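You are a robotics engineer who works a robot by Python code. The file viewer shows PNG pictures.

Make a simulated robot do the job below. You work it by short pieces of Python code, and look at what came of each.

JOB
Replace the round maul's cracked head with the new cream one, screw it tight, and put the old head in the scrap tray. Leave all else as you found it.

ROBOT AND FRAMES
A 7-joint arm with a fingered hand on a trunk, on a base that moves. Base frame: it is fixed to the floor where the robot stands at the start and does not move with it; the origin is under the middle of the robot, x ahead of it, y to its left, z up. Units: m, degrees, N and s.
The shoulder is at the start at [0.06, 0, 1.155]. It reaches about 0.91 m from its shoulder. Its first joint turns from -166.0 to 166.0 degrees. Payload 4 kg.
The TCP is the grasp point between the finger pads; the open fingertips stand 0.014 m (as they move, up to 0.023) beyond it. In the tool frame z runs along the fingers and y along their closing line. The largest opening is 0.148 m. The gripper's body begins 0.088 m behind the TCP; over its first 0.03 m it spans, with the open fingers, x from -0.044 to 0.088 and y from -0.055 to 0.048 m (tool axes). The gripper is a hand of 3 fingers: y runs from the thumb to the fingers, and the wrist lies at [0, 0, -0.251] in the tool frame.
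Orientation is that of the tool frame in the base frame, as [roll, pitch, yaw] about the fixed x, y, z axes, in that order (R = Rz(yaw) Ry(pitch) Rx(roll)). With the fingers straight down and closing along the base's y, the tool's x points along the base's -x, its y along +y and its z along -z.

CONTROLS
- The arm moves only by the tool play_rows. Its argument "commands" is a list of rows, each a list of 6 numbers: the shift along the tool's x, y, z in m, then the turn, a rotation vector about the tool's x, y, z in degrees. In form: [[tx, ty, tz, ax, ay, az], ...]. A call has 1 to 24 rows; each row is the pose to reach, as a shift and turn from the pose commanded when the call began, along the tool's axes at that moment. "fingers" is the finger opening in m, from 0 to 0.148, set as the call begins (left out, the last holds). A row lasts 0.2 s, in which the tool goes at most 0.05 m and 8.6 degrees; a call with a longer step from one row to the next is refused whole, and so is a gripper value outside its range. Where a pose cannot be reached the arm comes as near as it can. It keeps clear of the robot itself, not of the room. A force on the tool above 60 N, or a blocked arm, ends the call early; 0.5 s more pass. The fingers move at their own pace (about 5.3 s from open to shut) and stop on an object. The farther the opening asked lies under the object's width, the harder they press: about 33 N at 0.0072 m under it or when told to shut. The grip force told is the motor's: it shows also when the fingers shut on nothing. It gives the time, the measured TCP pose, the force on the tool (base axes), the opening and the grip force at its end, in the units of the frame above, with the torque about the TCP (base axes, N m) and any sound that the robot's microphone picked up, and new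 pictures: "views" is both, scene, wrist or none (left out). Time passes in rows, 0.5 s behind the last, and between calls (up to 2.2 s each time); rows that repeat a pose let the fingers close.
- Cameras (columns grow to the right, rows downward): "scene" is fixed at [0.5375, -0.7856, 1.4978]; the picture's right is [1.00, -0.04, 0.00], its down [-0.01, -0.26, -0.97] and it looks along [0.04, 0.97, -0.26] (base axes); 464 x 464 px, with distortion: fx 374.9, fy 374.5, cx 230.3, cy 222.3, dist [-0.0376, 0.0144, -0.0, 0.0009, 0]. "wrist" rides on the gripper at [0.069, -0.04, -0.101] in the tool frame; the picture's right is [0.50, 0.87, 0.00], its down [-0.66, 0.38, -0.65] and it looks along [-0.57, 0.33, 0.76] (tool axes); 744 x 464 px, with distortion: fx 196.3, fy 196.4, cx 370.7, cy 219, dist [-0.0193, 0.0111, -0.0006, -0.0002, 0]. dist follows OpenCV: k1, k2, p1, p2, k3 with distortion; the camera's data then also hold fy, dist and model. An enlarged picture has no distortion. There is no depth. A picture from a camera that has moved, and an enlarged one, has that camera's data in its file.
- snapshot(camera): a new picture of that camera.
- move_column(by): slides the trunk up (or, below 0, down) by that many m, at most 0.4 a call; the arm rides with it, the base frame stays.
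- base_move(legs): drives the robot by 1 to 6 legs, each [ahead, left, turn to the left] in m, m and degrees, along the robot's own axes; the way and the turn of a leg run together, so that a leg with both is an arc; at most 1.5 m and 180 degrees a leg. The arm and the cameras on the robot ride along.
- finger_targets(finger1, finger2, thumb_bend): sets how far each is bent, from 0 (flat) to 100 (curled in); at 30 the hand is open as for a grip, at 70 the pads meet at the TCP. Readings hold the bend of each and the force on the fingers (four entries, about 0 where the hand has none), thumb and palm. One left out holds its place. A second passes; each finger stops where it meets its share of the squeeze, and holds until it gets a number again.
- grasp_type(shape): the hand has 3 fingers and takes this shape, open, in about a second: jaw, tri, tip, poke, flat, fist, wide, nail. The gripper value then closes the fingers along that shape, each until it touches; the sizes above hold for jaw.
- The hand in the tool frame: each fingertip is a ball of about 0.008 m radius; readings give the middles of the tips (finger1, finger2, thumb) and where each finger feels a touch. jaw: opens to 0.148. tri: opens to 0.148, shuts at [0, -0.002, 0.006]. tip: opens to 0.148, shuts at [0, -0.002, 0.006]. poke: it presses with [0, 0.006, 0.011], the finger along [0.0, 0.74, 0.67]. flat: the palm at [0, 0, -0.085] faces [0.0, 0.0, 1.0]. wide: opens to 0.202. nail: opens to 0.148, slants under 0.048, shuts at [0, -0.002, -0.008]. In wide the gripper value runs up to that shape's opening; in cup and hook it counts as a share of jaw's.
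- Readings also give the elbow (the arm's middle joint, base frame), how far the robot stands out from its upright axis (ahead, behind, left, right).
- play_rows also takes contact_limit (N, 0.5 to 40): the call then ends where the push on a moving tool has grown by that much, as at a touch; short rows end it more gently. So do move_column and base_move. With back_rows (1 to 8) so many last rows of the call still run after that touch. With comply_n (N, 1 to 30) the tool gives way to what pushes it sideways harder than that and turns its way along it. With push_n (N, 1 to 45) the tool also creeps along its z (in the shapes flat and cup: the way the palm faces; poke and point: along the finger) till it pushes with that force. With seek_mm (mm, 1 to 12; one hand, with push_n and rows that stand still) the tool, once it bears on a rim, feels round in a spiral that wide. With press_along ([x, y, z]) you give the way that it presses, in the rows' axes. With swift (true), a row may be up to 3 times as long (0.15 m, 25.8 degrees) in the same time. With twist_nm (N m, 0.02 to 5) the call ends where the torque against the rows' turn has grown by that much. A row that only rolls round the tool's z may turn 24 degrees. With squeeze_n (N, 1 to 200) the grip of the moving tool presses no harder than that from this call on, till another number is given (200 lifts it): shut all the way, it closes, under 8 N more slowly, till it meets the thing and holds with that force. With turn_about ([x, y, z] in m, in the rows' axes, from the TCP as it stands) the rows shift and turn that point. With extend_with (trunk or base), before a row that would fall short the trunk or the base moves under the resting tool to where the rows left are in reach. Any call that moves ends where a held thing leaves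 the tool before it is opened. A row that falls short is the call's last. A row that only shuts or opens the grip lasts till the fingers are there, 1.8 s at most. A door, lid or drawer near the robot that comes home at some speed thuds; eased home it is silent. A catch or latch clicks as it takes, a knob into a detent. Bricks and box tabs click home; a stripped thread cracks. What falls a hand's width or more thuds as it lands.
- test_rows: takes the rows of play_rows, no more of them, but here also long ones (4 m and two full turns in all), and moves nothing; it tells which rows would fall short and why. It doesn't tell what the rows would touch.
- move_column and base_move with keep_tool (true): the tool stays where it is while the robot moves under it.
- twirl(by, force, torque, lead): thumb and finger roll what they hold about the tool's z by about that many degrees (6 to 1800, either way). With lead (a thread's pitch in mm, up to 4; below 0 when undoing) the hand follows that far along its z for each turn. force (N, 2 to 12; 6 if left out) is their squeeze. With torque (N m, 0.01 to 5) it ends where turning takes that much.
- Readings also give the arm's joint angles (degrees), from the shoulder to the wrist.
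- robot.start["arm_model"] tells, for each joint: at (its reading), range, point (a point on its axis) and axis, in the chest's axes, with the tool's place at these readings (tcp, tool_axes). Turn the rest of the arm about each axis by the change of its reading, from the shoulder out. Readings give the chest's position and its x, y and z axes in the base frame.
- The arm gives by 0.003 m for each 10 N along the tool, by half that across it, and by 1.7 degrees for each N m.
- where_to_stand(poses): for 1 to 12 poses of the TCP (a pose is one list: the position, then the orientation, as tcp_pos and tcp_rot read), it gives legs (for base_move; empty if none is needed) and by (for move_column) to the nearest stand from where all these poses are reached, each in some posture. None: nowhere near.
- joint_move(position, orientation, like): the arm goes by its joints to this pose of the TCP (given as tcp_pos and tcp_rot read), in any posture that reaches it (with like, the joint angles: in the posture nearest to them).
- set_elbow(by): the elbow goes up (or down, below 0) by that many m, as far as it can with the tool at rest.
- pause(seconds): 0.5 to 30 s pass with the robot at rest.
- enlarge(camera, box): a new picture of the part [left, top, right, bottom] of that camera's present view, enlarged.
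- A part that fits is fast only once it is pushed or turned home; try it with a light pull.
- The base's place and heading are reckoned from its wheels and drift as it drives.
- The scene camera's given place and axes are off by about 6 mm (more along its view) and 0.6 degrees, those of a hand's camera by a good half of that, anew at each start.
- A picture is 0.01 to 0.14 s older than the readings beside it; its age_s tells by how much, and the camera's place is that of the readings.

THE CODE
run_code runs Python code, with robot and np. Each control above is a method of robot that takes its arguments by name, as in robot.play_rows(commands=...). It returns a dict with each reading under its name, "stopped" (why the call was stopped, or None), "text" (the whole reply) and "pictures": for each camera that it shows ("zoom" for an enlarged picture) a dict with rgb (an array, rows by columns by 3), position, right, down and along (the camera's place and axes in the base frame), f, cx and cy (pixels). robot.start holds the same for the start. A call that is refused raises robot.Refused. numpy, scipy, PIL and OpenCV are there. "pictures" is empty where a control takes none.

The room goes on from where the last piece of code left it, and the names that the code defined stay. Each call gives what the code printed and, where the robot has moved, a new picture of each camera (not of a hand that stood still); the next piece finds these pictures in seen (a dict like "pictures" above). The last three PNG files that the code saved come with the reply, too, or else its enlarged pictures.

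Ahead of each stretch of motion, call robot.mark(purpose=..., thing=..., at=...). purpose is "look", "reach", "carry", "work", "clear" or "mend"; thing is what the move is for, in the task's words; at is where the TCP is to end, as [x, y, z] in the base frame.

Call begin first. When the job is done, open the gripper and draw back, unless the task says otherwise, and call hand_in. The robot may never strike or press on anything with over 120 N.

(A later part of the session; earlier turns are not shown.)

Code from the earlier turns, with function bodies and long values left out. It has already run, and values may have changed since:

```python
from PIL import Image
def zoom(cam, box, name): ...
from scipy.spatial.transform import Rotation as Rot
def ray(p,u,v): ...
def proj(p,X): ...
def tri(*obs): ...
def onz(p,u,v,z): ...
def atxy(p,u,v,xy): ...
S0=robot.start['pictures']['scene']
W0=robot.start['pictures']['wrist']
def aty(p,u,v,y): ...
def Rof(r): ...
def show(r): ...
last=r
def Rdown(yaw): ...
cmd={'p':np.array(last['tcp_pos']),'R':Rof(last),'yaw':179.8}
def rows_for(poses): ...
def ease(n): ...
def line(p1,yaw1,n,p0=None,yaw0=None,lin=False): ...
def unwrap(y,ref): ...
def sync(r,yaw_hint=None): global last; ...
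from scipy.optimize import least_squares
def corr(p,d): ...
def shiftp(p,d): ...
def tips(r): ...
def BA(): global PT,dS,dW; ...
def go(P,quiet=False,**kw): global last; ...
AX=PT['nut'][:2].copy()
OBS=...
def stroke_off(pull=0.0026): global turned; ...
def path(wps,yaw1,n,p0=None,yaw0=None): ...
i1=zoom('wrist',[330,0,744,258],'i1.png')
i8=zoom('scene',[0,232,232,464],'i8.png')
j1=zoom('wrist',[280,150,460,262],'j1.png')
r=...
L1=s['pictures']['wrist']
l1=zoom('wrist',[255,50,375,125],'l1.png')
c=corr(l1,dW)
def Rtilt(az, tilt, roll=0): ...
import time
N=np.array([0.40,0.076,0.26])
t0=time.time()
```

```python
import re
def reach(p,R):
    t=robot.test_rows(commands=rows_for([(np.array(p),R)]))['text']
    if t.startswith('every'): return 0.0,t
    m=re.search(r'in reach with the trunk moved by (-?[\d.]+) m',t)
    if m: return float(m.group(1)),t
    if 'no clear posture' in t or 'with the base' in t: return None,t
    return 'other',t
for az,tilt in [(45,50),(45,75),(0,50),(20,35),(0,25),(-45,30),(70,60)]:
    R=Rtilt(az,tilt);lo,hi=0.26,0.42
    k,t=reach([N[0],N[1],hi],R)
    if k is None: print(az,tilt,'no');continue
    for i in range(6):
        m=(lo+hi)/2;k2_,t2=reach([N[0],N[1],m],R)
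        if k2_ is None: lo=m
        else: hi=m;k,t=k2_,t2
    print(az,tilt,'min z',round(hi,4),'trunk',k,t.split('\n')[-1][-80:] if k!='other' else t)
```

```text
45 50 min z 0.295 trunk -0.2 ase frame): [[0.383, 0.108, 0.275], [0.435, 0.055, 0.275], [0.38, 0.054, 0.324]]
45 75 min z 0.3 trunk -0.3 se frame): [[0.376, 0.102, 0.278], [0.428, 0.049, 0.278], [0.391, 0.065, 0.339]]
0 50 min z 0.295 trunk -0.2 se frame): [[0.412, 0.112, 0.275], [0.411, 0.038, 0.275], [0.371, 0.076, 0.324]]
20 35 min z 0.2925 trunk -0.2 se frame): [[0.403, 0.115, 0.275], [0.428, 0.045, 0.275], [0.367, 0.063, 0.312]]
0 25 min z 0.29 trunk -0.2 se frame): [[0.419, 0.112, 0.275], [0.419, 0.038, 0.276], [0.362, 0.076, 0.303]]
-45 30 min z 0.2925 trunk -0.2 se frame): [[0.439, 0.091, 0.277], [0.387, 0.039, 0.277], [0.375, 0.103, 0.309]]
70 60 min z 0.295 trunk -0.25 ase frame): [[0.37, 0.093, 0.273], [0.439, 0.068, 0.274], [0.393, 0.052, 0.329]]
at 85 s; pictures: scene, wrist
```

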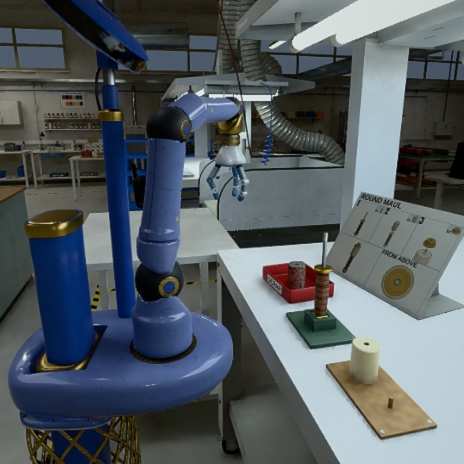

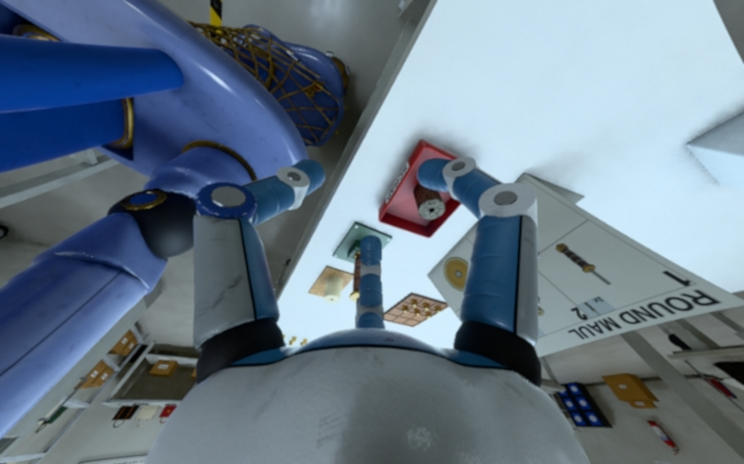

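```python
for az in (-90,-60,-30,0,30,60):
    print(az,[(tilt,reach([N[0],N[1],0.292],Rtilt(az,tilt))[0]) for tilt in (0,5,10,15,20)])
for x in (0.45,0.5,0.55,0.6,0.65):
    lo,hi=0.0,0.32;R=Rtilt(0,0);k,t=reach([x,0.03,hi],R)
    if k is None: print(x,'no');continue
    for i in range(7):
        m=(lo+hi)/2;k2_,t2=reach([x,0.03,m],R)
        if k2_ is None: lo=m
        else: hi=m;k,t=k2_,t2
    print(x,hi,k)
```

```text
-90 [(0, -0.2), (5, -0.25), (10, -0.25), (15, None), (20, -0.25)]
-60 [(0, -0.2), (5, -0.25), (10, -0.25), (15, -0.25), (20, -0.25)]
-30 [(0, -0.25), (5, -0.2), (10, -0.2), (15, -0.2), (20, -0.2)]
0 [(0, -0.25), (5, -0.2), (10, -0.2), (15, -0.2), (20, -0.2)]
30 [(0, -0.2), (5, -0.2), (10, -0.2), (15, -0.2), (20, -0.15)]
60 [(0, -0.2), (5, -0.2), (10, -0.2), (15, -0.2), (20, -0.2)]
0.45 0.28 -0.2
0.5 0.28 -0.2
0.55 0.28 -0.15
0.6 0.28 -0.15
0.65 0.2725 -0.15
at 85 s; pictures: scene, wrist
```

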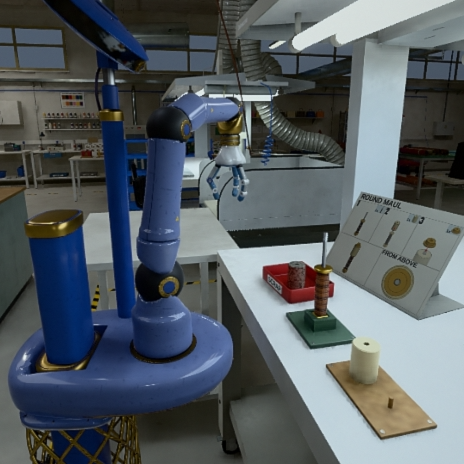

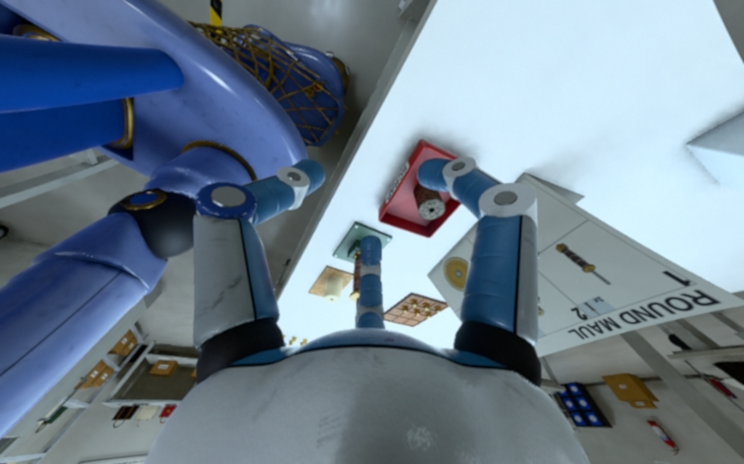

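```python
OBS+=[('w',j1,149,358,'cream')]
CR=PT['cream'].copy()
robot.mark(purpose='reach',thing="new cream head",at=[CR[0],CR[1],1.063])
P=path([[0.74,0.08,1.31],[0.80,-0.09,1.30],[CR[0],CR[1],1.19],[CR[0],CR[1],1.12],[CR[0],CR[1],1.063]],100,22)
t=robot.test_rows(commands=rows_for([(p,Rdown(y)) for p,y in P]))['text'];print(t)
if t.startswith('every'): r=go(P+[P[-1]])
rm=r
m1=zoom('wrist',[280,150,460,262],'m1.png')
m2=zoom('scene',[315,295,415,395],'m2.png')
```

```text
every row is in reach
fingertips at the last pose, as now bent (base frame): [[0.836, -0.13, 1.059], [0.849, -0.203, 1.059], [0.78, -0.177, 1.06]]
Traceback (most recent call last):
  File "code38", line 6, in <module>
    if t.startswith('every'): r=go(P+[P[-1]])
                                ~~^^^^^^^^^^^
  File "code16", line 5, in go
    r=robot.play_rows(commands=rows_for([(p,Rdown(y)) for p,y in P]),**kw)
Refused: row 11 steps farther than a row can; nothing moved
at 85 s; pictures: scene, wrist
```

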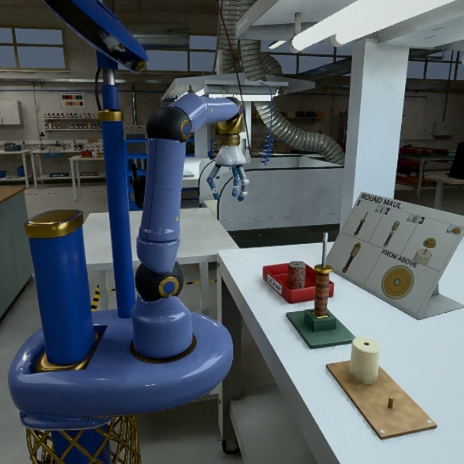

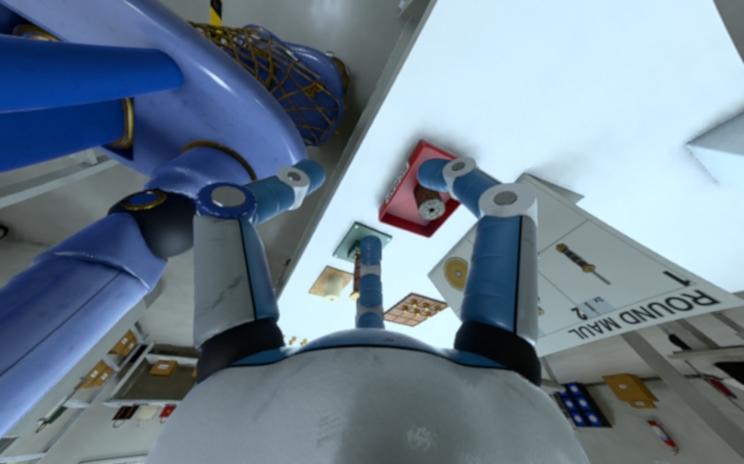

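```python
P=path([[0.74,0.08,1.31],[0.80,-0.09,1.30],[CR[0],CR[1],1.19],[CR[0],CR[1],1.11]],100,23)
r=go(P)
r=go(line([CR[0],CR[1],1.063],100,5))
rm=r
m1=zoom('wrist',[280,150,460,262],'m1.png')
m2=zoom('scene',[315,295,415,395],'m2.png')
```

```text
clock 90.6 | stopped None | tcp_pos [0.8221, -0.1701, 1.1111] | tcp_rot [179.9, 0.3, 99.7] | wrist_force [0.5, -0.5, -0.4] | moment [0.02, 0.01, 0.05] | finger_gap 0.0698 | gripper_force 0.1 | bend [51.0, 51.0, 51.0] | finger forces [0.1, 0.1, 0.1, 0.0, 0.1, 0.0] | fingertips [[0.0375, 0.0203, 0.0064], [-0.0372, 0.0212, 0.006], [0.0009, -0.0423, 0.0045]] | joint angles [15.0, 19.4, -8.8, 94.9, 3.0, 65.7, -34.5] | 
clock 91.9 | stopped None | tcp_pos [0.822, -0.17, 1.0652] | tcp_rot [179.9, 0.3, 99.7] | wrist_force [0.7, -0.4, 0.1] | moment [0.0, 0.01, 0.0] | finger_gap 0.0698 | gripper_force 0.0 | bend [51.0, 51.0, 51.0] | finger forces [0.0, 0.0, 0.1, 0.1, 0.0, 0.0] | fingertips [[0.0375, 0.0203, 0.0064], [-0.0372, 0.0212, 0.006], [0.0009, -0.0423, 0.0045]] | joint angles [15.3, 22.3, -8.5, 99.5, 3.6, 58.3, -34.9] |
at 92 s; pictures: scene, wrist, m1.png, m2.png
```

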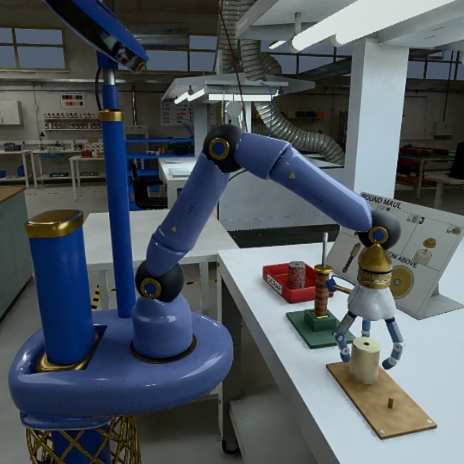

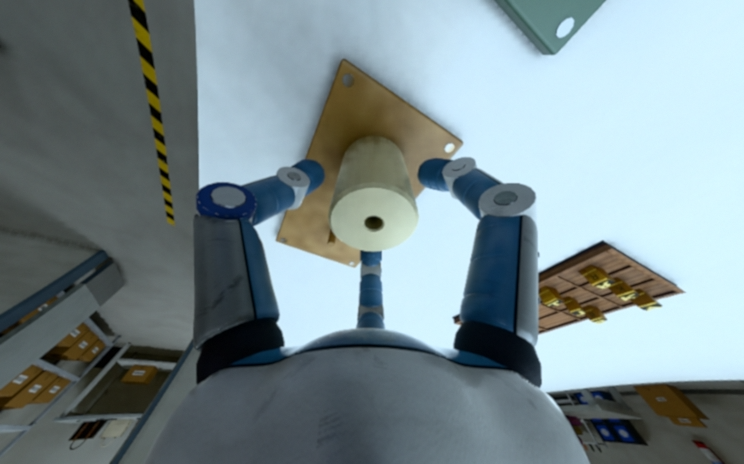

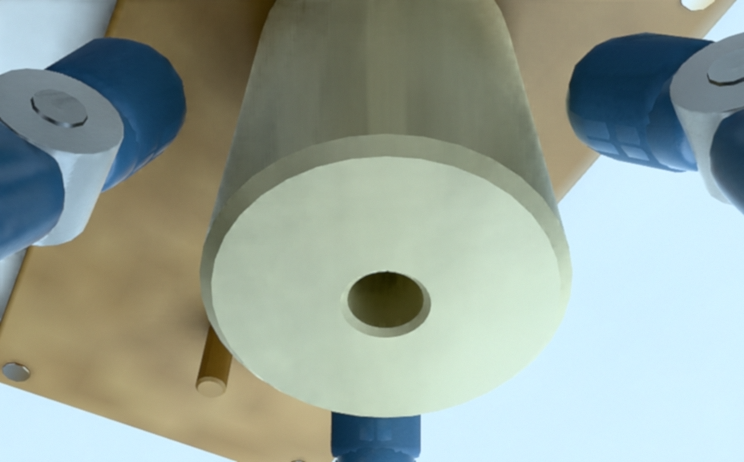

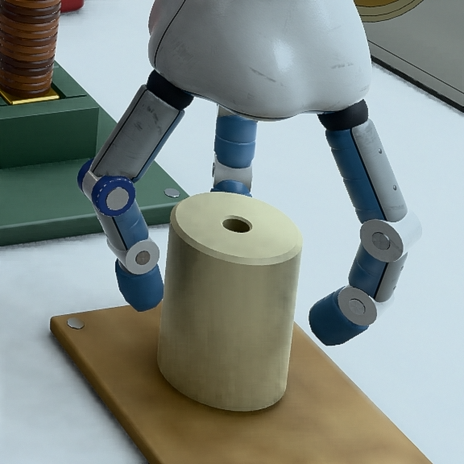

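```python
p=cmd['p']+[0.0007,0.0006,-0.002]
r=go([(p,100)]*4,fingers=0.0485,squeeze_n=35);print(r.get('mean force'),r.get('touch'))
n1=zoom('wrist',[280,150,460,262],'n1.png')
if r['gripper_force']>6:
    robot.mark(purpose='carry',thing="new cream head onto the maul's rod",at=[*AX,1.223])
    p=p+[0,0,0.03]
    r=go(line(p,100,5)+[(p,100)]*2,contact_limit=6);print(r.get('mean force'),r.get('touch'))
n2=zoom('wrist',[280,150,460,262],'n2.png')
n3=zoom('scene',[315,295,415,395],'n3.png')
```

```text
clock 93.2 | stopped None | tcp_pos [0.8237, -0.1694, 1.0633] | tcp_rot [179.9, 0.3, 99.7] | wrist_force [0.5, 0.3, -0.1] | moment [0.06, 0.0, -0.01] | finger_gap 0.0517 | gripper_force 19.0 | bend [58.0, 59.0, 56.0] | finger forces [22.0, 21.4, 0.0, 0.0, 22.8, 0.0] | fingertips [[0.0271, 0.0161, 0.0056], [-0.0266, 0.0154, 0.0046], [-0.0004, -0.0322, 0.0045]] | joint angles [15.2, 22.5, -8.5, 99.5, 3.6, 58.1, -34.8] | 
[0.46, -0.03, -0.23] [[0.0243, 0.013, 0.0047], [-0.0226, 0.0119, 0.0039], [0.0008, -0.0277, 0.0052]]
clock 95.2 | stopped None | tcp_pos [0.8221, -0.1711, 1.0935] | tcp_rot [179.9, 0.4, 99.7] | wrist_force [-0.7, 0.0, -2.7] | moment [0.02, 0.03, 0.02] | finger_gap 0.0516 | gripper_force 14.9 | bend [57.0, 58.0, 55.0] | finger forces [12.9, 10.5, 0.1, 0.0, 13.0, 0.1] | fingertips [[0.0273, 0.0158, 0.0045], [-0.0266, 0.0154, 0.0046], [-0.0002, -0.0343, 0.0054]] | joint angles [15.1, 20.3, -8.6, 97.0, 3.2, 62.7, -34.6] | 
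[-0.21, 0.44, -1.7] [[0.0242, 0.012, 0.0052], [-0.0217, 0.0103, 0.005], [0.0015, -0.029, 0.0039]]
at 95 s; pictures: scene, wrist, n1.png, n2.png, n3.png
```

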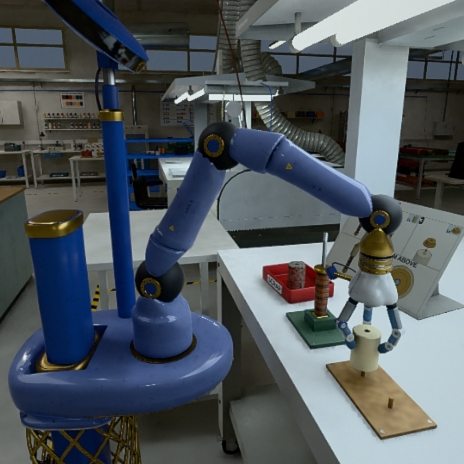

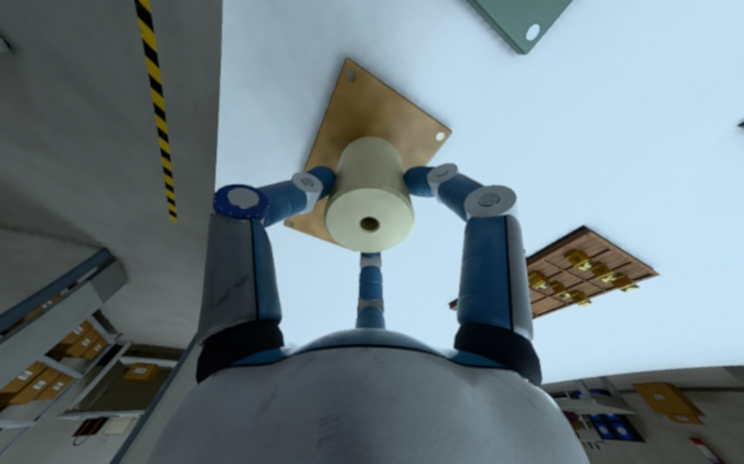

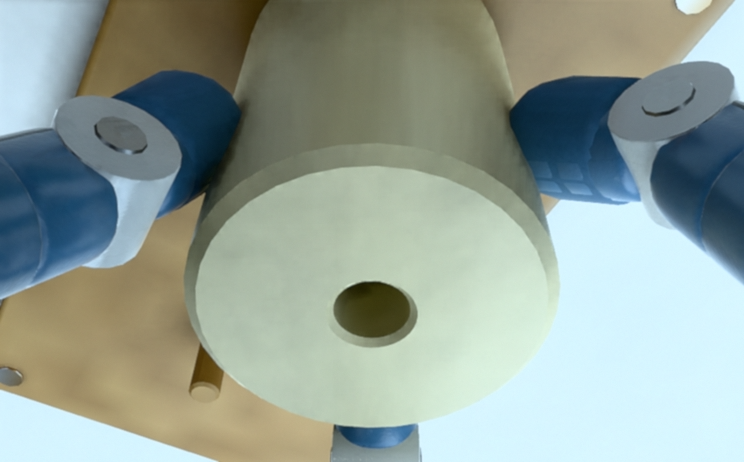

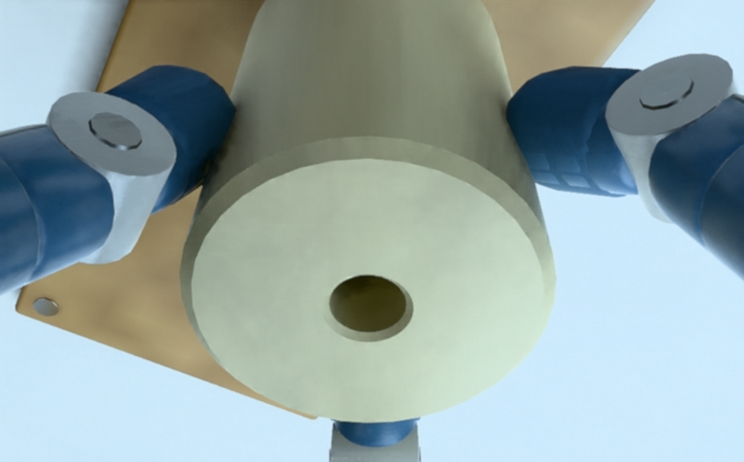

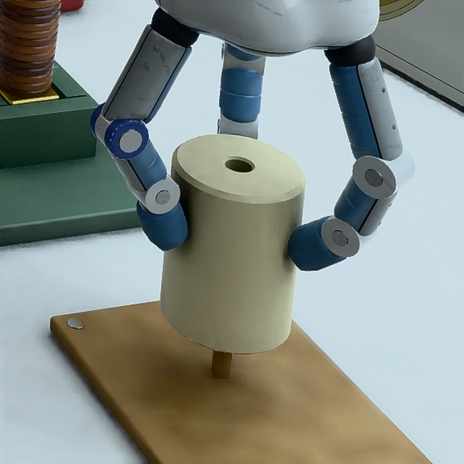

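```python
tgt=np.r_[AX+[0.0006,0.0001],1.318]
P=path([[CR[0],CR[1]+0.005,1.18],[0.81,-0.11,1.31],[0.793,0.0,1.338],[tgt[0],tgt[1],1.33],tgt],100,18)
t=robot.test_rows(commands=rows_for([(p,Rdown(y)) for p,y in P]))['text'];print(t)
if t.startswith('every'): r=go(P+[P[-1]]*2)
ro=r
o1=zoom('wrist',[280,150,460,262],'o1.png')
o2=zoom('wrist',[310,90,430,165],'o2.png')
o3=zoom('scene',[290,195,360,265],'o3.png')
```

```text
every row is in reach
fingertips at the last pose, as now bent (base frame): [[0.799, 0.058, 1.314], [0.807, 0.005, 1.314], [0.754, 0.022, 1.314]]
clock 99.2 | stopped None | tcp_pos [0.7884, 0.0284, 1.3205] | tcp_rot [179.9, 0.4, 99.7] | wrist_force [-0.5, -0.6, -2.1] | moment [-0.03, -0.01, 0.01] | finger_gap 0.0513 | gripper_force 12.0 | bend [57.0, 58.0, 56.0] | finger forces [9.8, 7.7, 0.0, 0.1, 10.8, 0.0] | fingertips [[0.0284, 0.0153, 0.0047], [-0.027, 0.0142, 0.0051], [-0.0008, -0.0339, 0.0057]] | joint angles [-3.3, 6.4, 1.0, 74.9, -0.4, 98.5, -5.7] |
at 99 s; pictures: scene, wrist, o1.png, o2.png, o3.png
```

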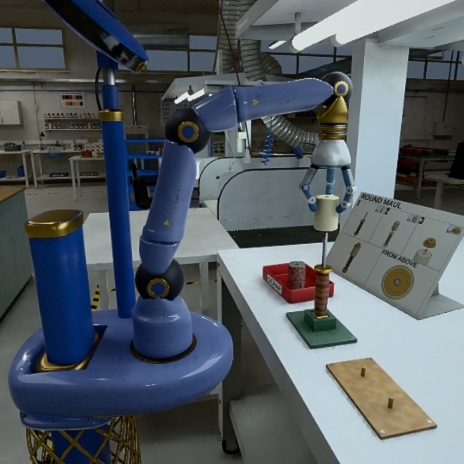

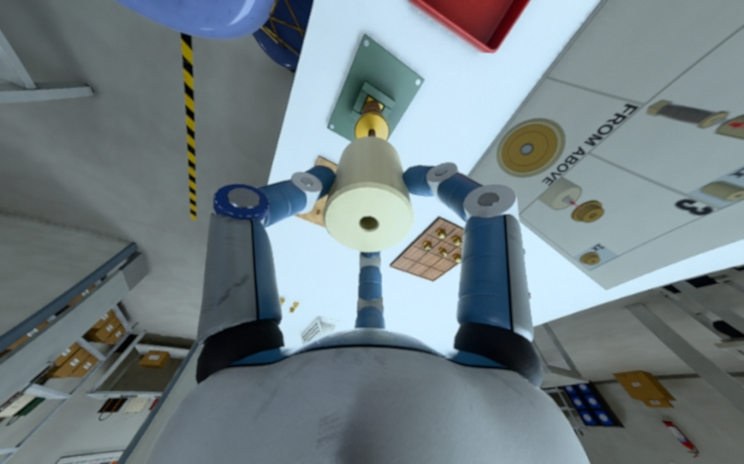

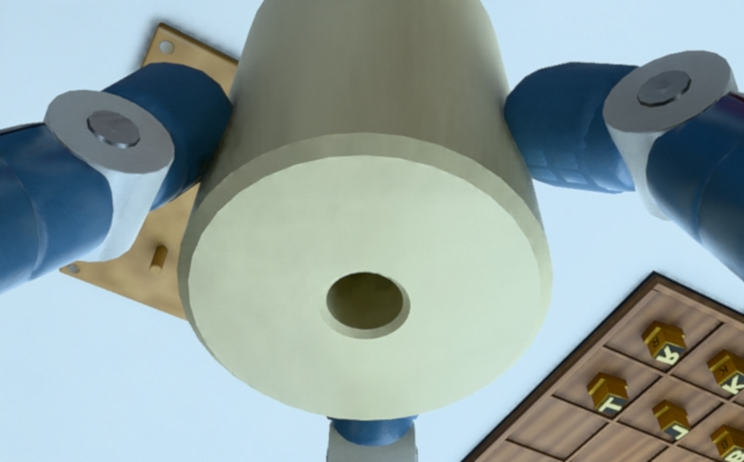

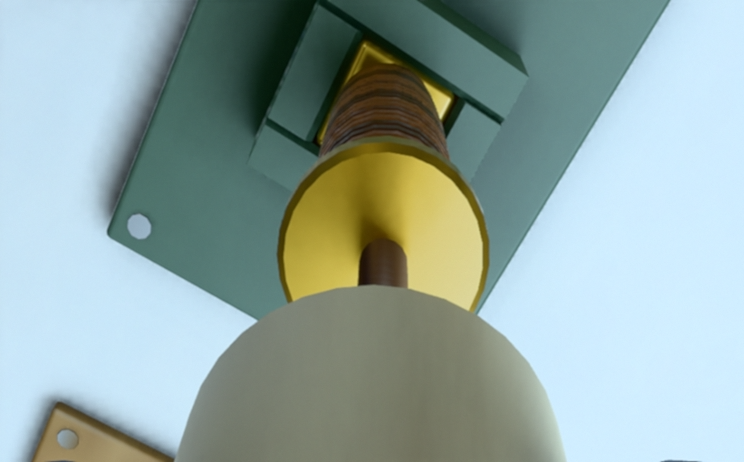

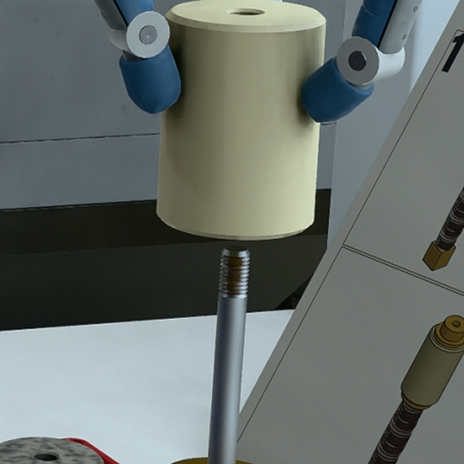

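```python
p=cmd['p']+[0.001,0.0012,-0.004]
P=[(p,100)]+line(np.r_[p[:2],1.296],100,7,p0=p,lin=True)+line(np.r_[p[:2],1.226],100,12,p0=np.r_[p[:2],1.296],lin=True)+line(np.r_[p[:2],1.218],100,4,p0=np.r_[p[:2],1.226],lin=True)
r=go(P,contact_limit=4)
o4=zoom('wrist',[280,150,460,262],'o4.png')
o5=zoom('scene',[280,200,370,290],'o5.png')
```

```text
TEXT: clock: 101.9
tcp_pos: [0.7888, 0.0288, 1.2942]
tcp_rot: [179.8, 0.4, 99.7]
wrist_force: [0.4, -0.3, -1.8]
moment: [-0.02, -0.02, -0.01]
finger_gap: 0.0514
gripper_force: 12.8
shape: tri
bend: [57.0, 58.0, 56.0]
finger forces: [10.4, 7.9, 0.0, 0.0, 11.1, 0.1]
fingertips: [[0.0284, 0.0153, 0.0047], [-0.027, 0.0142, 0.0051], [-0.0008, -0.0339, 0.0057]]
touch: [[0.0234, 0.0119, 0.0055], [-0.023, 0.010
clock 101.9 | stopped stopped in row 10: the force on the tool changed by as much as was asked; the commanded pose now lies on the row's line, as far along as the tool got | tcp_pos [0.7888, 0.0288, 1.2942] | tcp_rot [179.8, 0.4, 99.7] | wrist_force [0.4, -0.3, -1.8] | moment [-0.02, -0.02, -0.01] | finger_gap 0.0514 | gripper_force 12.8 | bend [57.0, 58.0, 56.0] | finger forces [10.4, 7.9, 0.0, 0.0, 11.1, 0.1] | fingertips [[0.0284, 0.0153, 0.0047], [-0.027, 0.0142, 0.0051], [-0.0008, -0.0339, 0.0057]] | joint angles [-3.3, 5.4, 1.0, 80.9, -0.4, 93.4, -5.6] |
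at 102 s; pictures: scene, wrist, o4.png, o5.png
```

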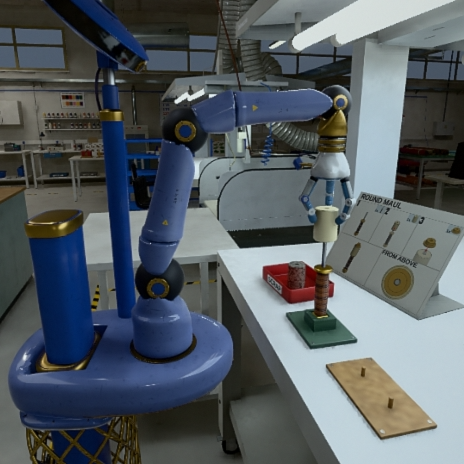

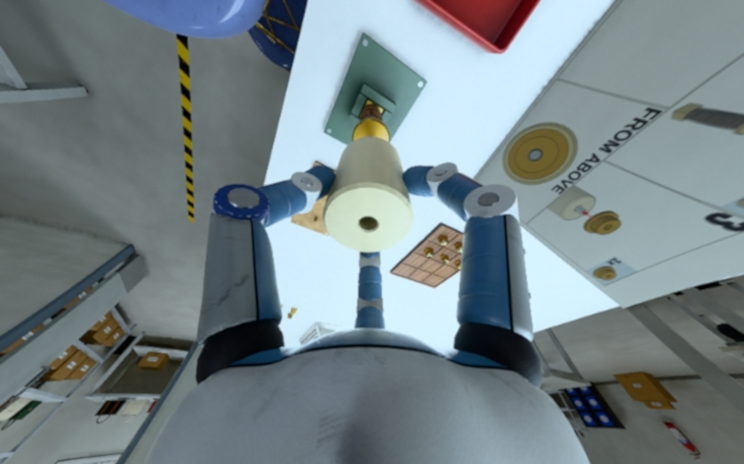

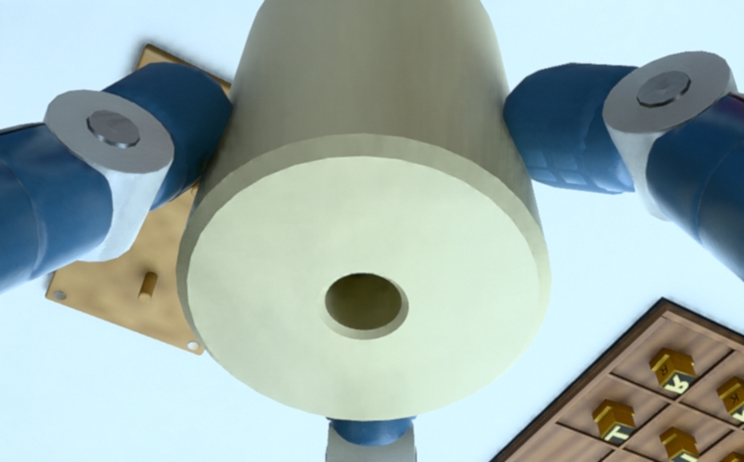

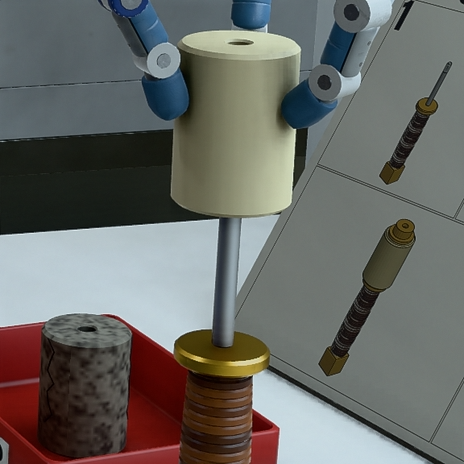

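```python
p=cmd['p'].copy()
P=line(np.r_[p[:2],1.228],100,15,lin=True)+line(np.r_[p[:2],1.217],100,6,p0=np.r_[p[:2],1.228],lin=True)
r=go(P,contact_limit=7)
o4=zoom('wrist',[280,150,460,262],'o4.png')
o5=zoom('scene',[280,200,370,290],'o5.png')
```

```text
TEXT: clock: 106.6
tcp_pos: [0.7889, 0.0289, 1.2221]
tcp_rot: [-179.8, -0.2, 99.6]
wrist_force: [1.0, -0.2, -1.0]
moment: [-0.02, -0.03, 0.01]
finger_gap: 0.0522
gripper_force: 15.9
shape: tri
bend: [57.0, 58.0, 55.0]
finger forces: [13.9, 11.2, 0.1, 0.0, 15.3, 0.1]
fingertips: [[0.0284, 0.0153, 0.0047], [-0.0258, 0.0132, 0.0046], [0.0004, -0.0339, 0.005]]
touch: [[0.0238, 0.012, 0.0049], [-0.0218, 0.01
clock 106.6 | stopped stopped in row 21: the force on the tool changed by as much as was asked; the commanded pose now lies on the row's line, as far along as the tool got | tcp_pos [0.7889, 0.0289, 1.2221] | tcp_rot [-179.8, -0.2, 99.6] | wrist_force [1.0, -0.2, -1.0] | moment [-0.02, -0.03, 0.01] | finger_gap 0.0522 | gripper_force 15.9 | bend [57.0, 58.0, 55.0] | finger forces [13.9, 11.2, 0.1, 0.0, 15.3, 0.1] | fingertips [[0.0284, 0.0153, 0.0047], [-0.0258, 0.0132, 0.0046], [0.0004, -0.0339, 0.005]] | joint angles [-3.1, 4.9, 1.0, 94.1, 0.1, 81.2, -5.8] |
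at 107 s; pictures: scene, wrist, o4.png, o5.png
```

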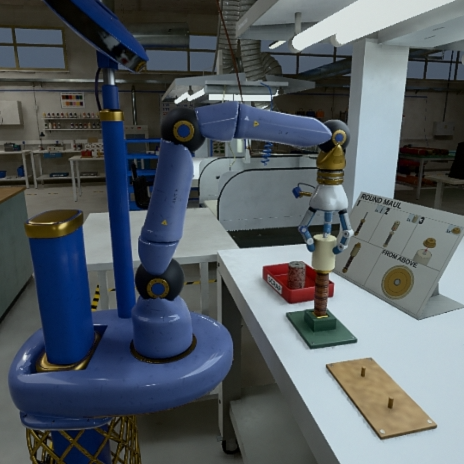

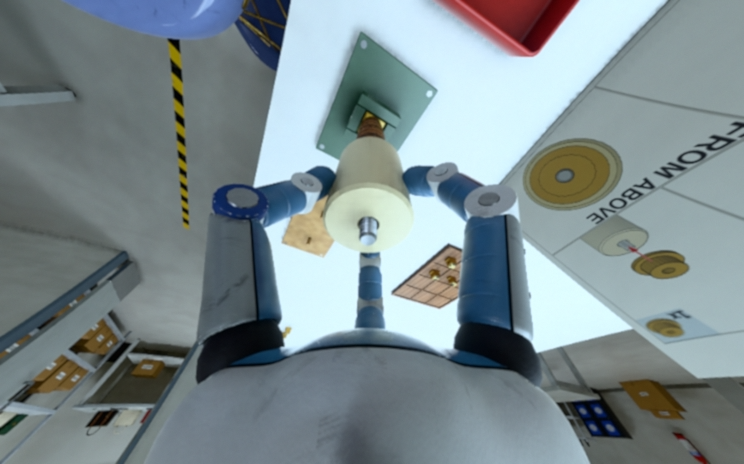

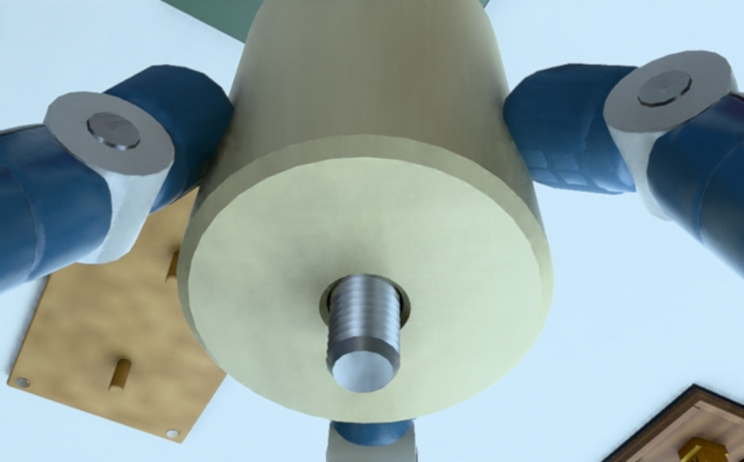

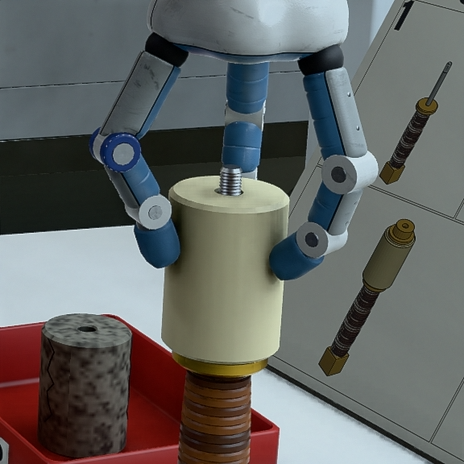

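```python
p=cmd['p'].copy()
robot.mark(purpose='clear',thing="new cream head",at=[p[0],p[1],1.30])
r=go([(p,100)]+line(np.r_[p[:2],1.30],100,5),fingers=0.07)
c=corr(i8,dS)
print('ring',atxy(c,329,222,[0.402,0.003]))
for y in (-0.10,-0.13,-0.16): print(y,'bottom',aty(c,300,357,y),'top',aty(c,300,275,y))
for z in (0.88,0.92,0.95):
    c=corr(L1,dW)
    print(z,[ (onz(c,u/2,v/2,z)[:2]-[0.402,0.003]).round(3) for u,v in [(330,5),(420,75),(520,165),(585,240),(613,315)]])
    c=corr(i1,dW)
    print(z,[ (onz(c,u,v,z)[:2]-[0.402,0.003]).round(3) for u,v in [(620,100),(520,92),(400,112),(310,165),(255,250),(262,320),(330,372),(420,388)]])
q1=zoom('scene',[295,215,355,275],'q1.png')
q2=zoom('wrist',[305,145,445,232],'q2.png');rq=r
```

```text
clock 108.4 | stopped None | tcp_pos [0.7878, 0.0286, 1.3008] | tcp_rot [179.7, -0.1, 100.3] | wrist_force [0.8, -0.5, -0.7] | moment [0.03, -0.02, 0.01] | finger_gap 0.0698 | gripper_force 0.1 | bend [52.0, 51.0, 51.0] | finger forces [0.0, 0.1, 0.1, 0.1, 0.0, 0.1] | fingertips [[0.0361, 0.0205, 0.0057], [-0.0372, 0.0209, 0.0059], [0.0005, -0.0415, 0.0061]] | joint angles [-3.0, 5.5, 1.0, 79.5, 0.0, 94.7, -6.3] | 
ring [0.3986 0.0025 0.9816]
-0.1 bottom [ 0.3731 -0.1     0.8742] top [ 0.3796 -0.1     0.9826]
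-0.13 bottom [ 0.3796 -0.13    0.901 ] top [ 0.3858 -0.13    1.0048]
-0.16 bottom [ 0.3861 -0.16    0.9278] top [ 0.3921 -0.16    1.027 ]
0.88 [array([-0.19 ,  0.201]), array([-0.124,  0.203]), array([-0.026,  0.193]), array([0.062, 0.167]), array([0.133, 0.103])]
0.88 [array([-0.183, -0.153]), array([-0.066, -0.141]), array([ 0.053, -0.104]), array([ 0.126, -0.039]), array([0.146, 0.07 ]), array([0.082, 0.175]), array([-0.093,  0.256]), array([-0.285,  0.263])]
0.92 [array([-0.166,  0.216]), array([-0.104,  0.217]), array([-0.014,  0.208]), array([0.067, 0.184]), array([0.132, 0.125])]
0.92 [array([-0.138, -0.146]), array([-0.03 , -0.135]), array([ 0.08 , -0.101]), array([ 0.147, -0.042]), array([0.166, 0.059]), array([0.107, 0.157]), array([-0.055,  0.231]), array([-0.233,  0.238])]
0.95 [array([-0.147,  0.227]), array([-0.09 ,  0.228]), array([-0.005,  0.219]), array([0.071, 0.197]), array([0.132, 0.142])]
0.95 [array([-0.104, -0.142]), array([-0.003, -0.131]), array([ 0.1  , -0.099]), array([ 0.163, -0.043]), array([0.18 , 0.051]), array([0.125, 0.143]), array([-0.027,  0.213]), array([-0.193,  0.218])]
at 108 s; pictures: scene, wrist, q1.png, q2.png
```

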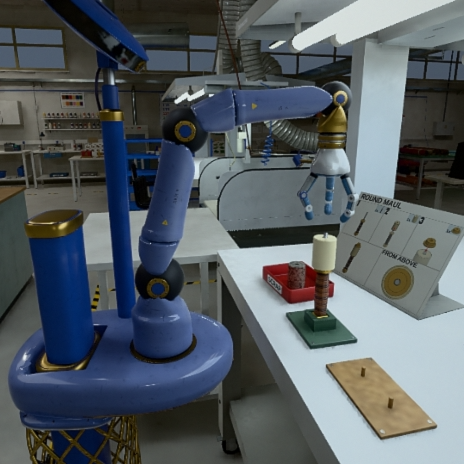

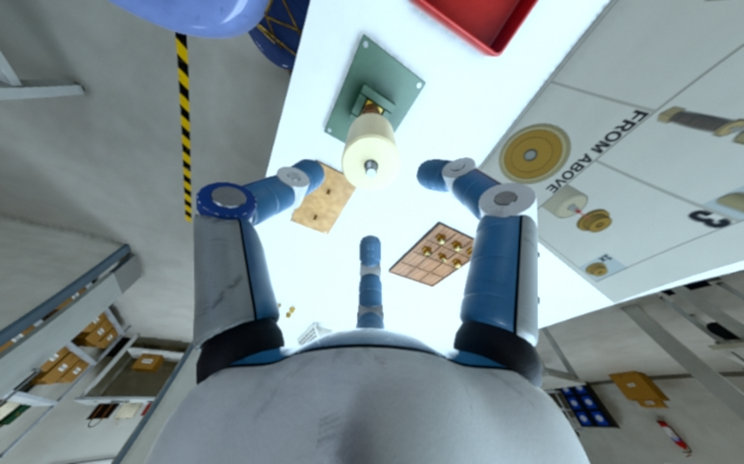

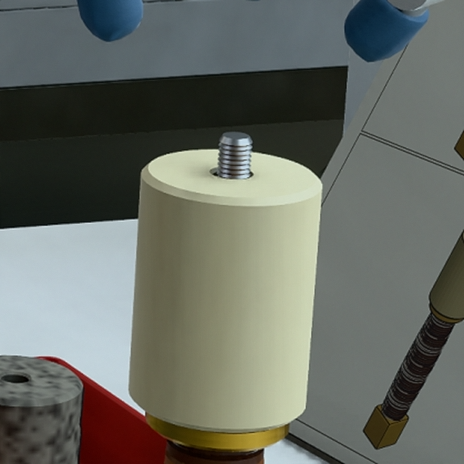

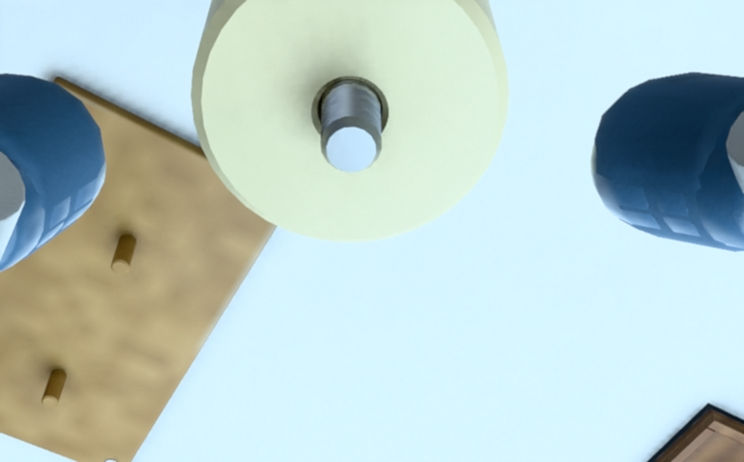

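```python
AM=robot.start['arm_model'];q0=np.array(AM['at']);PA=np.array(AM['point']);AXS=np.array(AM['axis']);AXS/=np.linalg.norm(AXS,axis=1)[:,None];RNG=np.array(AM['range'])
def rotm(a,t):
    K=np.array([[0,-a[2],a[1]],[a[2],0,-a[0]],[-a[1],a[0],0]]);return np.eye(3)+np.sin(t)*K+(1-np.cos(t))*K@K
def FK(q):
    R=np.eye(3);t=np.zeros(3);pts=[]
    for i in range(7):
        pts.append(R@PA[i]+t)
        Ri=rotm(AXS[i],np.radians(q[i]-q0[i]));t=R@(PA[i]-Ri@PA[i])+t;R=R@Ri
    return R@np.array(AM['tcp'])+t,R@np.array(AM['tool_axes']).T,np.array(pts)
print(FK(last['joint angles'])[0]+last['chest position'],last['tcp_pos'])
POLY=np.array([[-0.36,-0.1],[-0.3,-0.15],[-0.138,-0.146],[-0.03,-0.135],[0.09,-0.10],[0.155,-0.042],[0.172,0.055],[0.132,0.13],[0.067,0.187],[-0.05,0.225],[-0.3,0.22],[-0.36,0.1]])+[0.06,0]
def dcar(P):
    P=np.atleast_2d(P);A=POLY;B=np.roll(POLY,-1,0);E=B-A
    D=P[:,None,:2]-A;t=np.clip((D*E).sum(2)/(E*E).sum(1),0,1);d=np.linalg.norm(D-t[...,None]*E,axis=2).min(1)
    ins=((E[:,0]*D[...,1]-E[:,1]*D[...,0])>0).all(1);d=np.where(ins,-d,d)+0.03
    dz=np.abs(P[:,2]+0.222)-0.048+0.03
    return np.hypot(np.maximum(d,0),np.maximum(dz,0))+np.minimum(np.maximum(d,dz),0)-0.03
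def clear(q):
    p,R,pts=FK(q);s=np.linspace(0,1,12)[:,None]
    return min(dcar(pts[1]+(pts[3]-pts[1])*s).min()-0.05,dcar(pts[4]+(pts[5]-pts[4])*s).min()-0.042,dcar(pts[5]).min()-0.05,dcar(pts[5]+(p-pts[5])*s).min()-0.05)
def IK(p,R,qs,j1=None):
    def f(q):
        a,b,_=FK(q);e=np.r_[(a-p)*1000,Rot.from_matrix(b@R.T).as_rotvec()*300,(q-qs)*0.003]
        return e if j1 is None else np.r_[e,(q[0]-j1)]
    s=least_squares(f,np.clip(qs,RNG[:,0]+.01,RNG[:,1]-.01),bounds=(RNG[:,0],RNG[:,1]))
    return s.x,np.linalg.norm(s.fun[:6])
NR=np.array([0.058,0.073,0.27])
for tr in (-0.15,-0.18,-0.21,-0.25):
    for j1 in (-60,-30,0,30,60,90):
        q,e=IK(NR-[0,0,1.155+tr],Rdown(100-j1).as_matrix(),np.array([j1,110,0,100,0,-40,0.]),j1)
        print(tr,j1,q.round(0),round(e,1),round(clear(q),3))
```

```text
[0.7892 0.0306 1.3009] [0.7878, 0.0286, 1.3008]
-0.15 -60 [-70. 118.   4. 103.   5. -38.  -5.] 34.4 -0.005
-0.15 -30 [-52. 118.   6. 104.   8. -39.   3.] 42.2 0.002
-0.15 0 [-35. 118.   8. 105.  10. -40.  14.] 52.5 0.006
-0.15 30 [-18. 118.   9. 107.  11. -41.  26.] 64.7 0.005
-0.15 60 [  2. 118.   9. 109.  10. -41.  37.] 79.2 0.015
-0.15 90 [149. 118.  -8. 112.  -8. -42. -60.] 96.9 -0.054
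-0.18 -60 [-66. 118.   5. 107.   6. -44. -11.] 14.3 -0.003
-0.18 -30 [-45. 118.   8. 108.   9. -45.  -5.] 24.7 0.002
-0.18 0 [-27. 118.   9. 110.  11. -45.   6.] 37.1 0.007
-0.18 30 [-10. 118.  10. 112.  11. -46.  18.] 50.8 0.01
-0.18 60 [ 11. 118.   9. 114.  10. -46.  28.] 66.6 0.016
-0.18 90 [134. 118.  -7. 116.  -7. -47. -47.] 86.7 -0.024
-0.21 -60 [-60. 117.   6. 112.   7. -50. -18.] 0.0 0.002
-0.21 -30 [-38. 118.   9. 113.  10. -51. -13.] 10.7 0.005
-0.21 0 [-20. 118.  11. 115.  11. -51.  -2.] 24.5 0.006
-0.21 30 [ -2. 118.  11. 116.  11. -52.  10.] 39.2 0.004
-0.21 60 [ 20. 118.  10. 118.  10. -52.  20.] 55.9 0.007
-0.21 90 [116. 118.  -4. 121.  -4. -52. -31.] 77.9 -0.004
-0.25 -60 [-60. 112.   7. 120.   8. -53. -17.] 0.0 -0.017
-0.25 -30 [-30. 117.  11. 120.  12. -58. -21.] 0.0 -0.011
-0.25 0 [-10. 118.  12. 122.  12. -59. -12.] 11.4 -0.012
-0.25 30 [  8. 118.  12. 123.  11. -59.   1.] 26.7 -0.009
-0.25 60 [ 31. 118.   9. 125.   9. -59.  10.] 43.7 -0.009
-0.25 90 [ 97. 118.  -2. 127.  -1. -59. -15.] 63.1 -0.007
at 108 s; pictures: none, as the robot has not moved
```

```python
base_work=dict(xy=last['robot x, y, heading'],chest=last['chest position'])
robot.mark(purpose='mend',thing="dropped brass nut (fetch it from the base deck)",at=[0.06,0.075,0.28])
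r=robot.base_move(legs=[[-0.34,0,0]]);sync(r);show(r);print(r['robot x, y, heading'],r['chest position'],r.get('heard'))
if not r['stopped']:
    r=robot.move_column(by=-0.2);sync(r);show(r);print(r['chest position'],r['trunk travel left (down, up)'])
cmd['j7']=last['joint angles'][6]
```

```text
clock 110.9 | stopped None | tcp_pos [0.4448, 0.0277, 1.3011] | tcp_rot [179.7, -0.1, 99.8] | wrist_force [0.0, -0.4, -0.5] | moment [0.0, -0.01, 0.03] | finger_gap 0.0698 | gripper_force 0.1 | bend [52.0, 51.0, 51.0] | finger forces [0.0, 0.0, 0.0, 0.0, 0.1, 0.1] | fingertips [[0.0361, 0.0205, 0.0057], [-0.0372, 0.0209, 0.0059], [0.0005, -0.0415, 0.0061]] | joint angles [-3.0, 5.5, 1.0, 79.5, 0.0, 94.7, -6.3] | 
[-0.0016, 0.0041, -0.6] [-0.0028, 0.0047, 1.1567] None
clock 113.9 | stopped None | tcp_pos [0.4463, 0.028, 1.1001] | tcp_rot [179.7, -0.1, 99.8] | wrist_force [0.4, -0.1, -0.7] | moment [-0.02, 0.02, 0.0] | finger_gap 0.0698 | gripper_force 0.1 | bend [52.0, 51.0, 51.0] | finger forces [0.0, 0.0, 0.0, 0.0, 0.0, 0.0] | fingertips [[0.0361, 0.0205, 0.0057], [-0.0372, 0.0209, 0.0059], [0.0005, -0.0415, 0.0061]] | joint angles [-3.0, 5.5, 1.0, 79.6, 0.0, 94.7, -6.3] | 
[-0.0029, 0.0054, 0.9562] [-0.391, 0.199]
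at 114 s; pictures: scene, wrist
```

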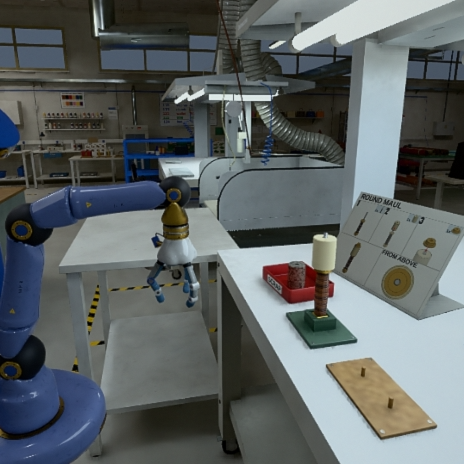

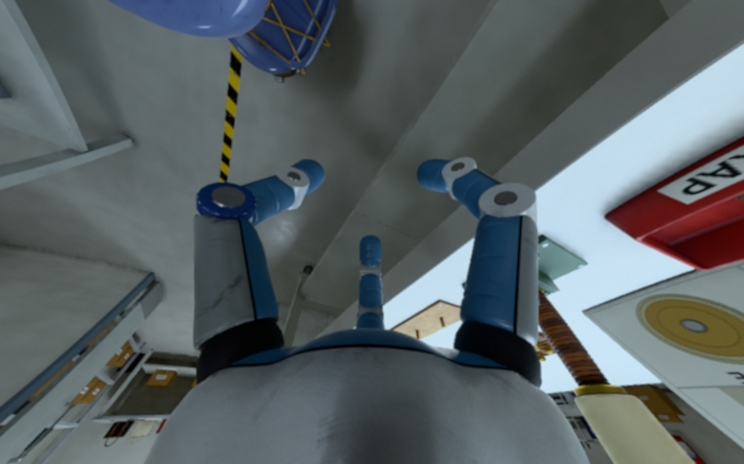

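```python
c=corr(S0,dS);print('side table leg',onz(c,95,455,0),'bench caster',onz(c,230,452,0))
P=path([[0.42,0.14,0.85],[0.36,0.22,0.55],[0.33,0.24,0.42]],30,24)
print(robot.test_rows(commands=rows_for([(p,Rdown(y)) for p,y in P]))['text'])
P2=P[1::2]+line([0.06,0.078,0.33],30,10,p0=P[-1][0],yaw0=30)+[(np.array([0.06,0.078,0.285]),30)]
print(robot.test_rows(commands=rows_for([(p,Rdown(y)) for p,y in P2]))['text'])
q=np.array(last['joint angles']);CH=np.array(last['chest position'])
for p,y in P2:
    az=np.degrees(np.arctan2(p[1]-CH[1],p[0]-CH[0]-0.06))
    q,e=IK(p-CH,Rdown(y).as_matrix(),q,-min(az,55));print(p,q.round(0),round(e,1),round(clear(q),3))
```

```text
side table leg [-0.0515  0.6179  0.    ] bench caster [ 0.5846  0.6075 -0.    ]
every row is in reach
fingertips at the last pose, as now bent (base frame): [[0.37, 0.24, 0.417], [0.307, 0.203, 0.416], [0.308, 0.276, 0.416]]
would fall short: row 23 (row 23: the arm would meet the robot's body; short by 0.006 m and 0.0 degrees; the last pose is in reach with the trunk moved by -0.05 m; with extend_with the robot looks for a place from which the rows are in reach)
fingertips at the last pose, as now bent (base frame): [[0.1, 0.078, 0.282], [0.037, 0.041, 0.281], [0.038, 0.114, 0.281]]
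[0.445  0.0392 1.0791] [-5.  5.  0. 84. -0. 91. -3.] 0.0 0.124
[0.4419 0.0593 1.04  ] [-8.  5.  0. 92. -0. 84.  5.] 0.0 0.124
[0.4367 0.0853 0.9859] [-12.   5.   0. 100.  -0.  74.  14.] 0.0 0.124
[0.4292 0.1138 0.9203] [-16.   8.   0. 109.  -0.  63.  26.] 0.0 0.124
[0.4195 0.1412 0.8464] [-21.  14.   0. 116.  -0.  50.  38.] 0.0 0.124
[0.4065 0.1663 0.7677] [-25.  22.   0. 121.  -0.  37.  50.] 0.0 0.124
[0.3904 0.1888 0.6879] [-29.  33.   0. 123.  -0.  24.  62.] 0.0 0.124
[0.3735 0.2073 0.6115] [-33.  45.   0. 121.  -0.  14.  73.] 0.0 0.124
[0.3584 0.2214 0.5425] [-36.  57.   0. 117.  -0.   6.  83.] 0.0 0.124
[0.3454 0.2311 0.485 ] [-38.  66.   0. 113.   0.   1.  92.] 0.0 0.124
[0.3354 0.2371 0.4428] [-40.  73.   0. 108.   0.  -1.  97.] 0.0 0.124
[0.33 0.24 0.42] [-41.  77.   0. 105.   0.  -2. 101.] 0.0 0.124
[0.3127 0.2296 0.4142] [-41.  78.   0. 108.   0.  -6. 101.] 0.0 0.112
[0.289  0.2154 0.4063] [-42.  80.   0. 111.   0. -11. 102.] 0.0 0.089
[0.2603 0.1982 0.3968] [-43.  82.   0. 115.   0. -17. 103.] 0.0 0.063
[0.2285 0.1791 0.3862] [-45.  85.   0. 118.   0. -23. 105.] 0.0 0.039
[0.195 0.159 0.375] [-48.  89.   0. 121.   0. -30. 108.] 0.0 0.018
[0.1615 0.1389 0.3638] [-52.  94.   0. 123.   0. -37. 112.] 0.0 0.001
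[0.1297 0.1198 0.3532] [-55.  99.   1. 123.   2. -42. 114.] 0.0 -0.012
[0.101  0.1026 0.3437] [-55. 104.   3. 123.   5. -47. 111.] 0.0 -0.018
[0.0773 0.0884 0.3358] [-55. 108.   5. 123.   7. -51. 109.] 0.0 -0.02
[0.06  0.078 0.33 ] [-55. 112.   7. 122.   8. -54. 108.] 0.0 -0.02
[0.06  0.078 0.285] [-55. 117.   6. 113.   8. -50. 107.] 0.0 0.004
at 114 s; pictures: scene, wrist
```

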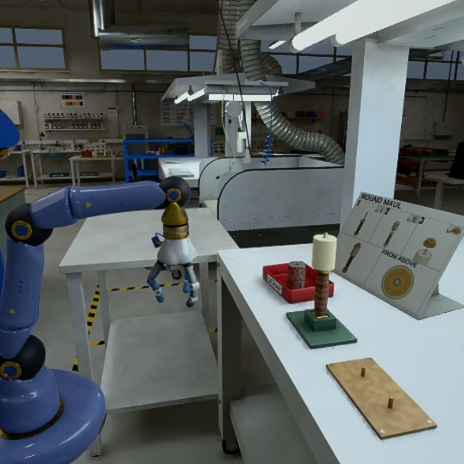

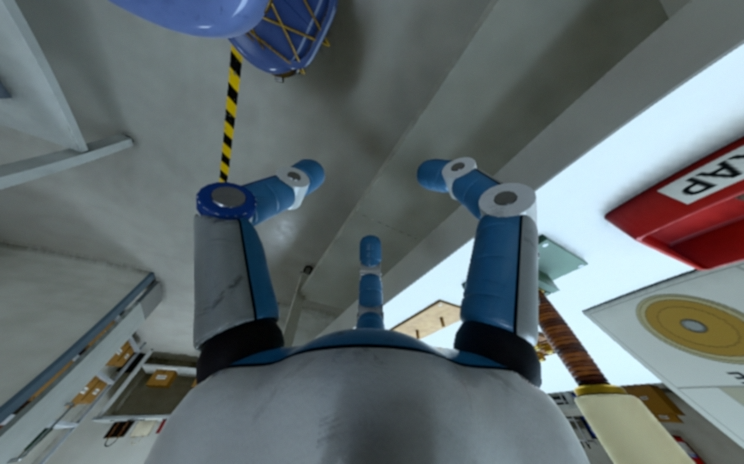

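```python
r=go(P);rs=r;print(r['chest position'],r['elbow'])
```

```text
clock 119.7 | stopped None | tcp_pos [0.3311, 0.2403, 0.4216] | tcp_rot [-180.0, 0.2, 30.1] | wrist_force [0.5, -0.3, 0.8] | moment [-0.02, 0.02, 0.0] | finger_gap 0.07 | gripper_force 0.0 | bend [52.0, 51.0, 51.0] | finger forces [0.1, 0.0, 0.0, 0.1, 0.0, 0.0] | fingertips [[0.0361, 0.0205, 0.0057], [-0.0372, 0.0209, 0.0059], [0.0005, -0.0415, 0.0061]] | joint angles [-40.8, 76.9, 0.6, 105.3, 14.8, -2.2, 85.4] | 
[-0.0029, 0.0054, 0.9561] [0.317, 0.2217, 0.9963]
at 120 s; pictures: scene, wrist
```

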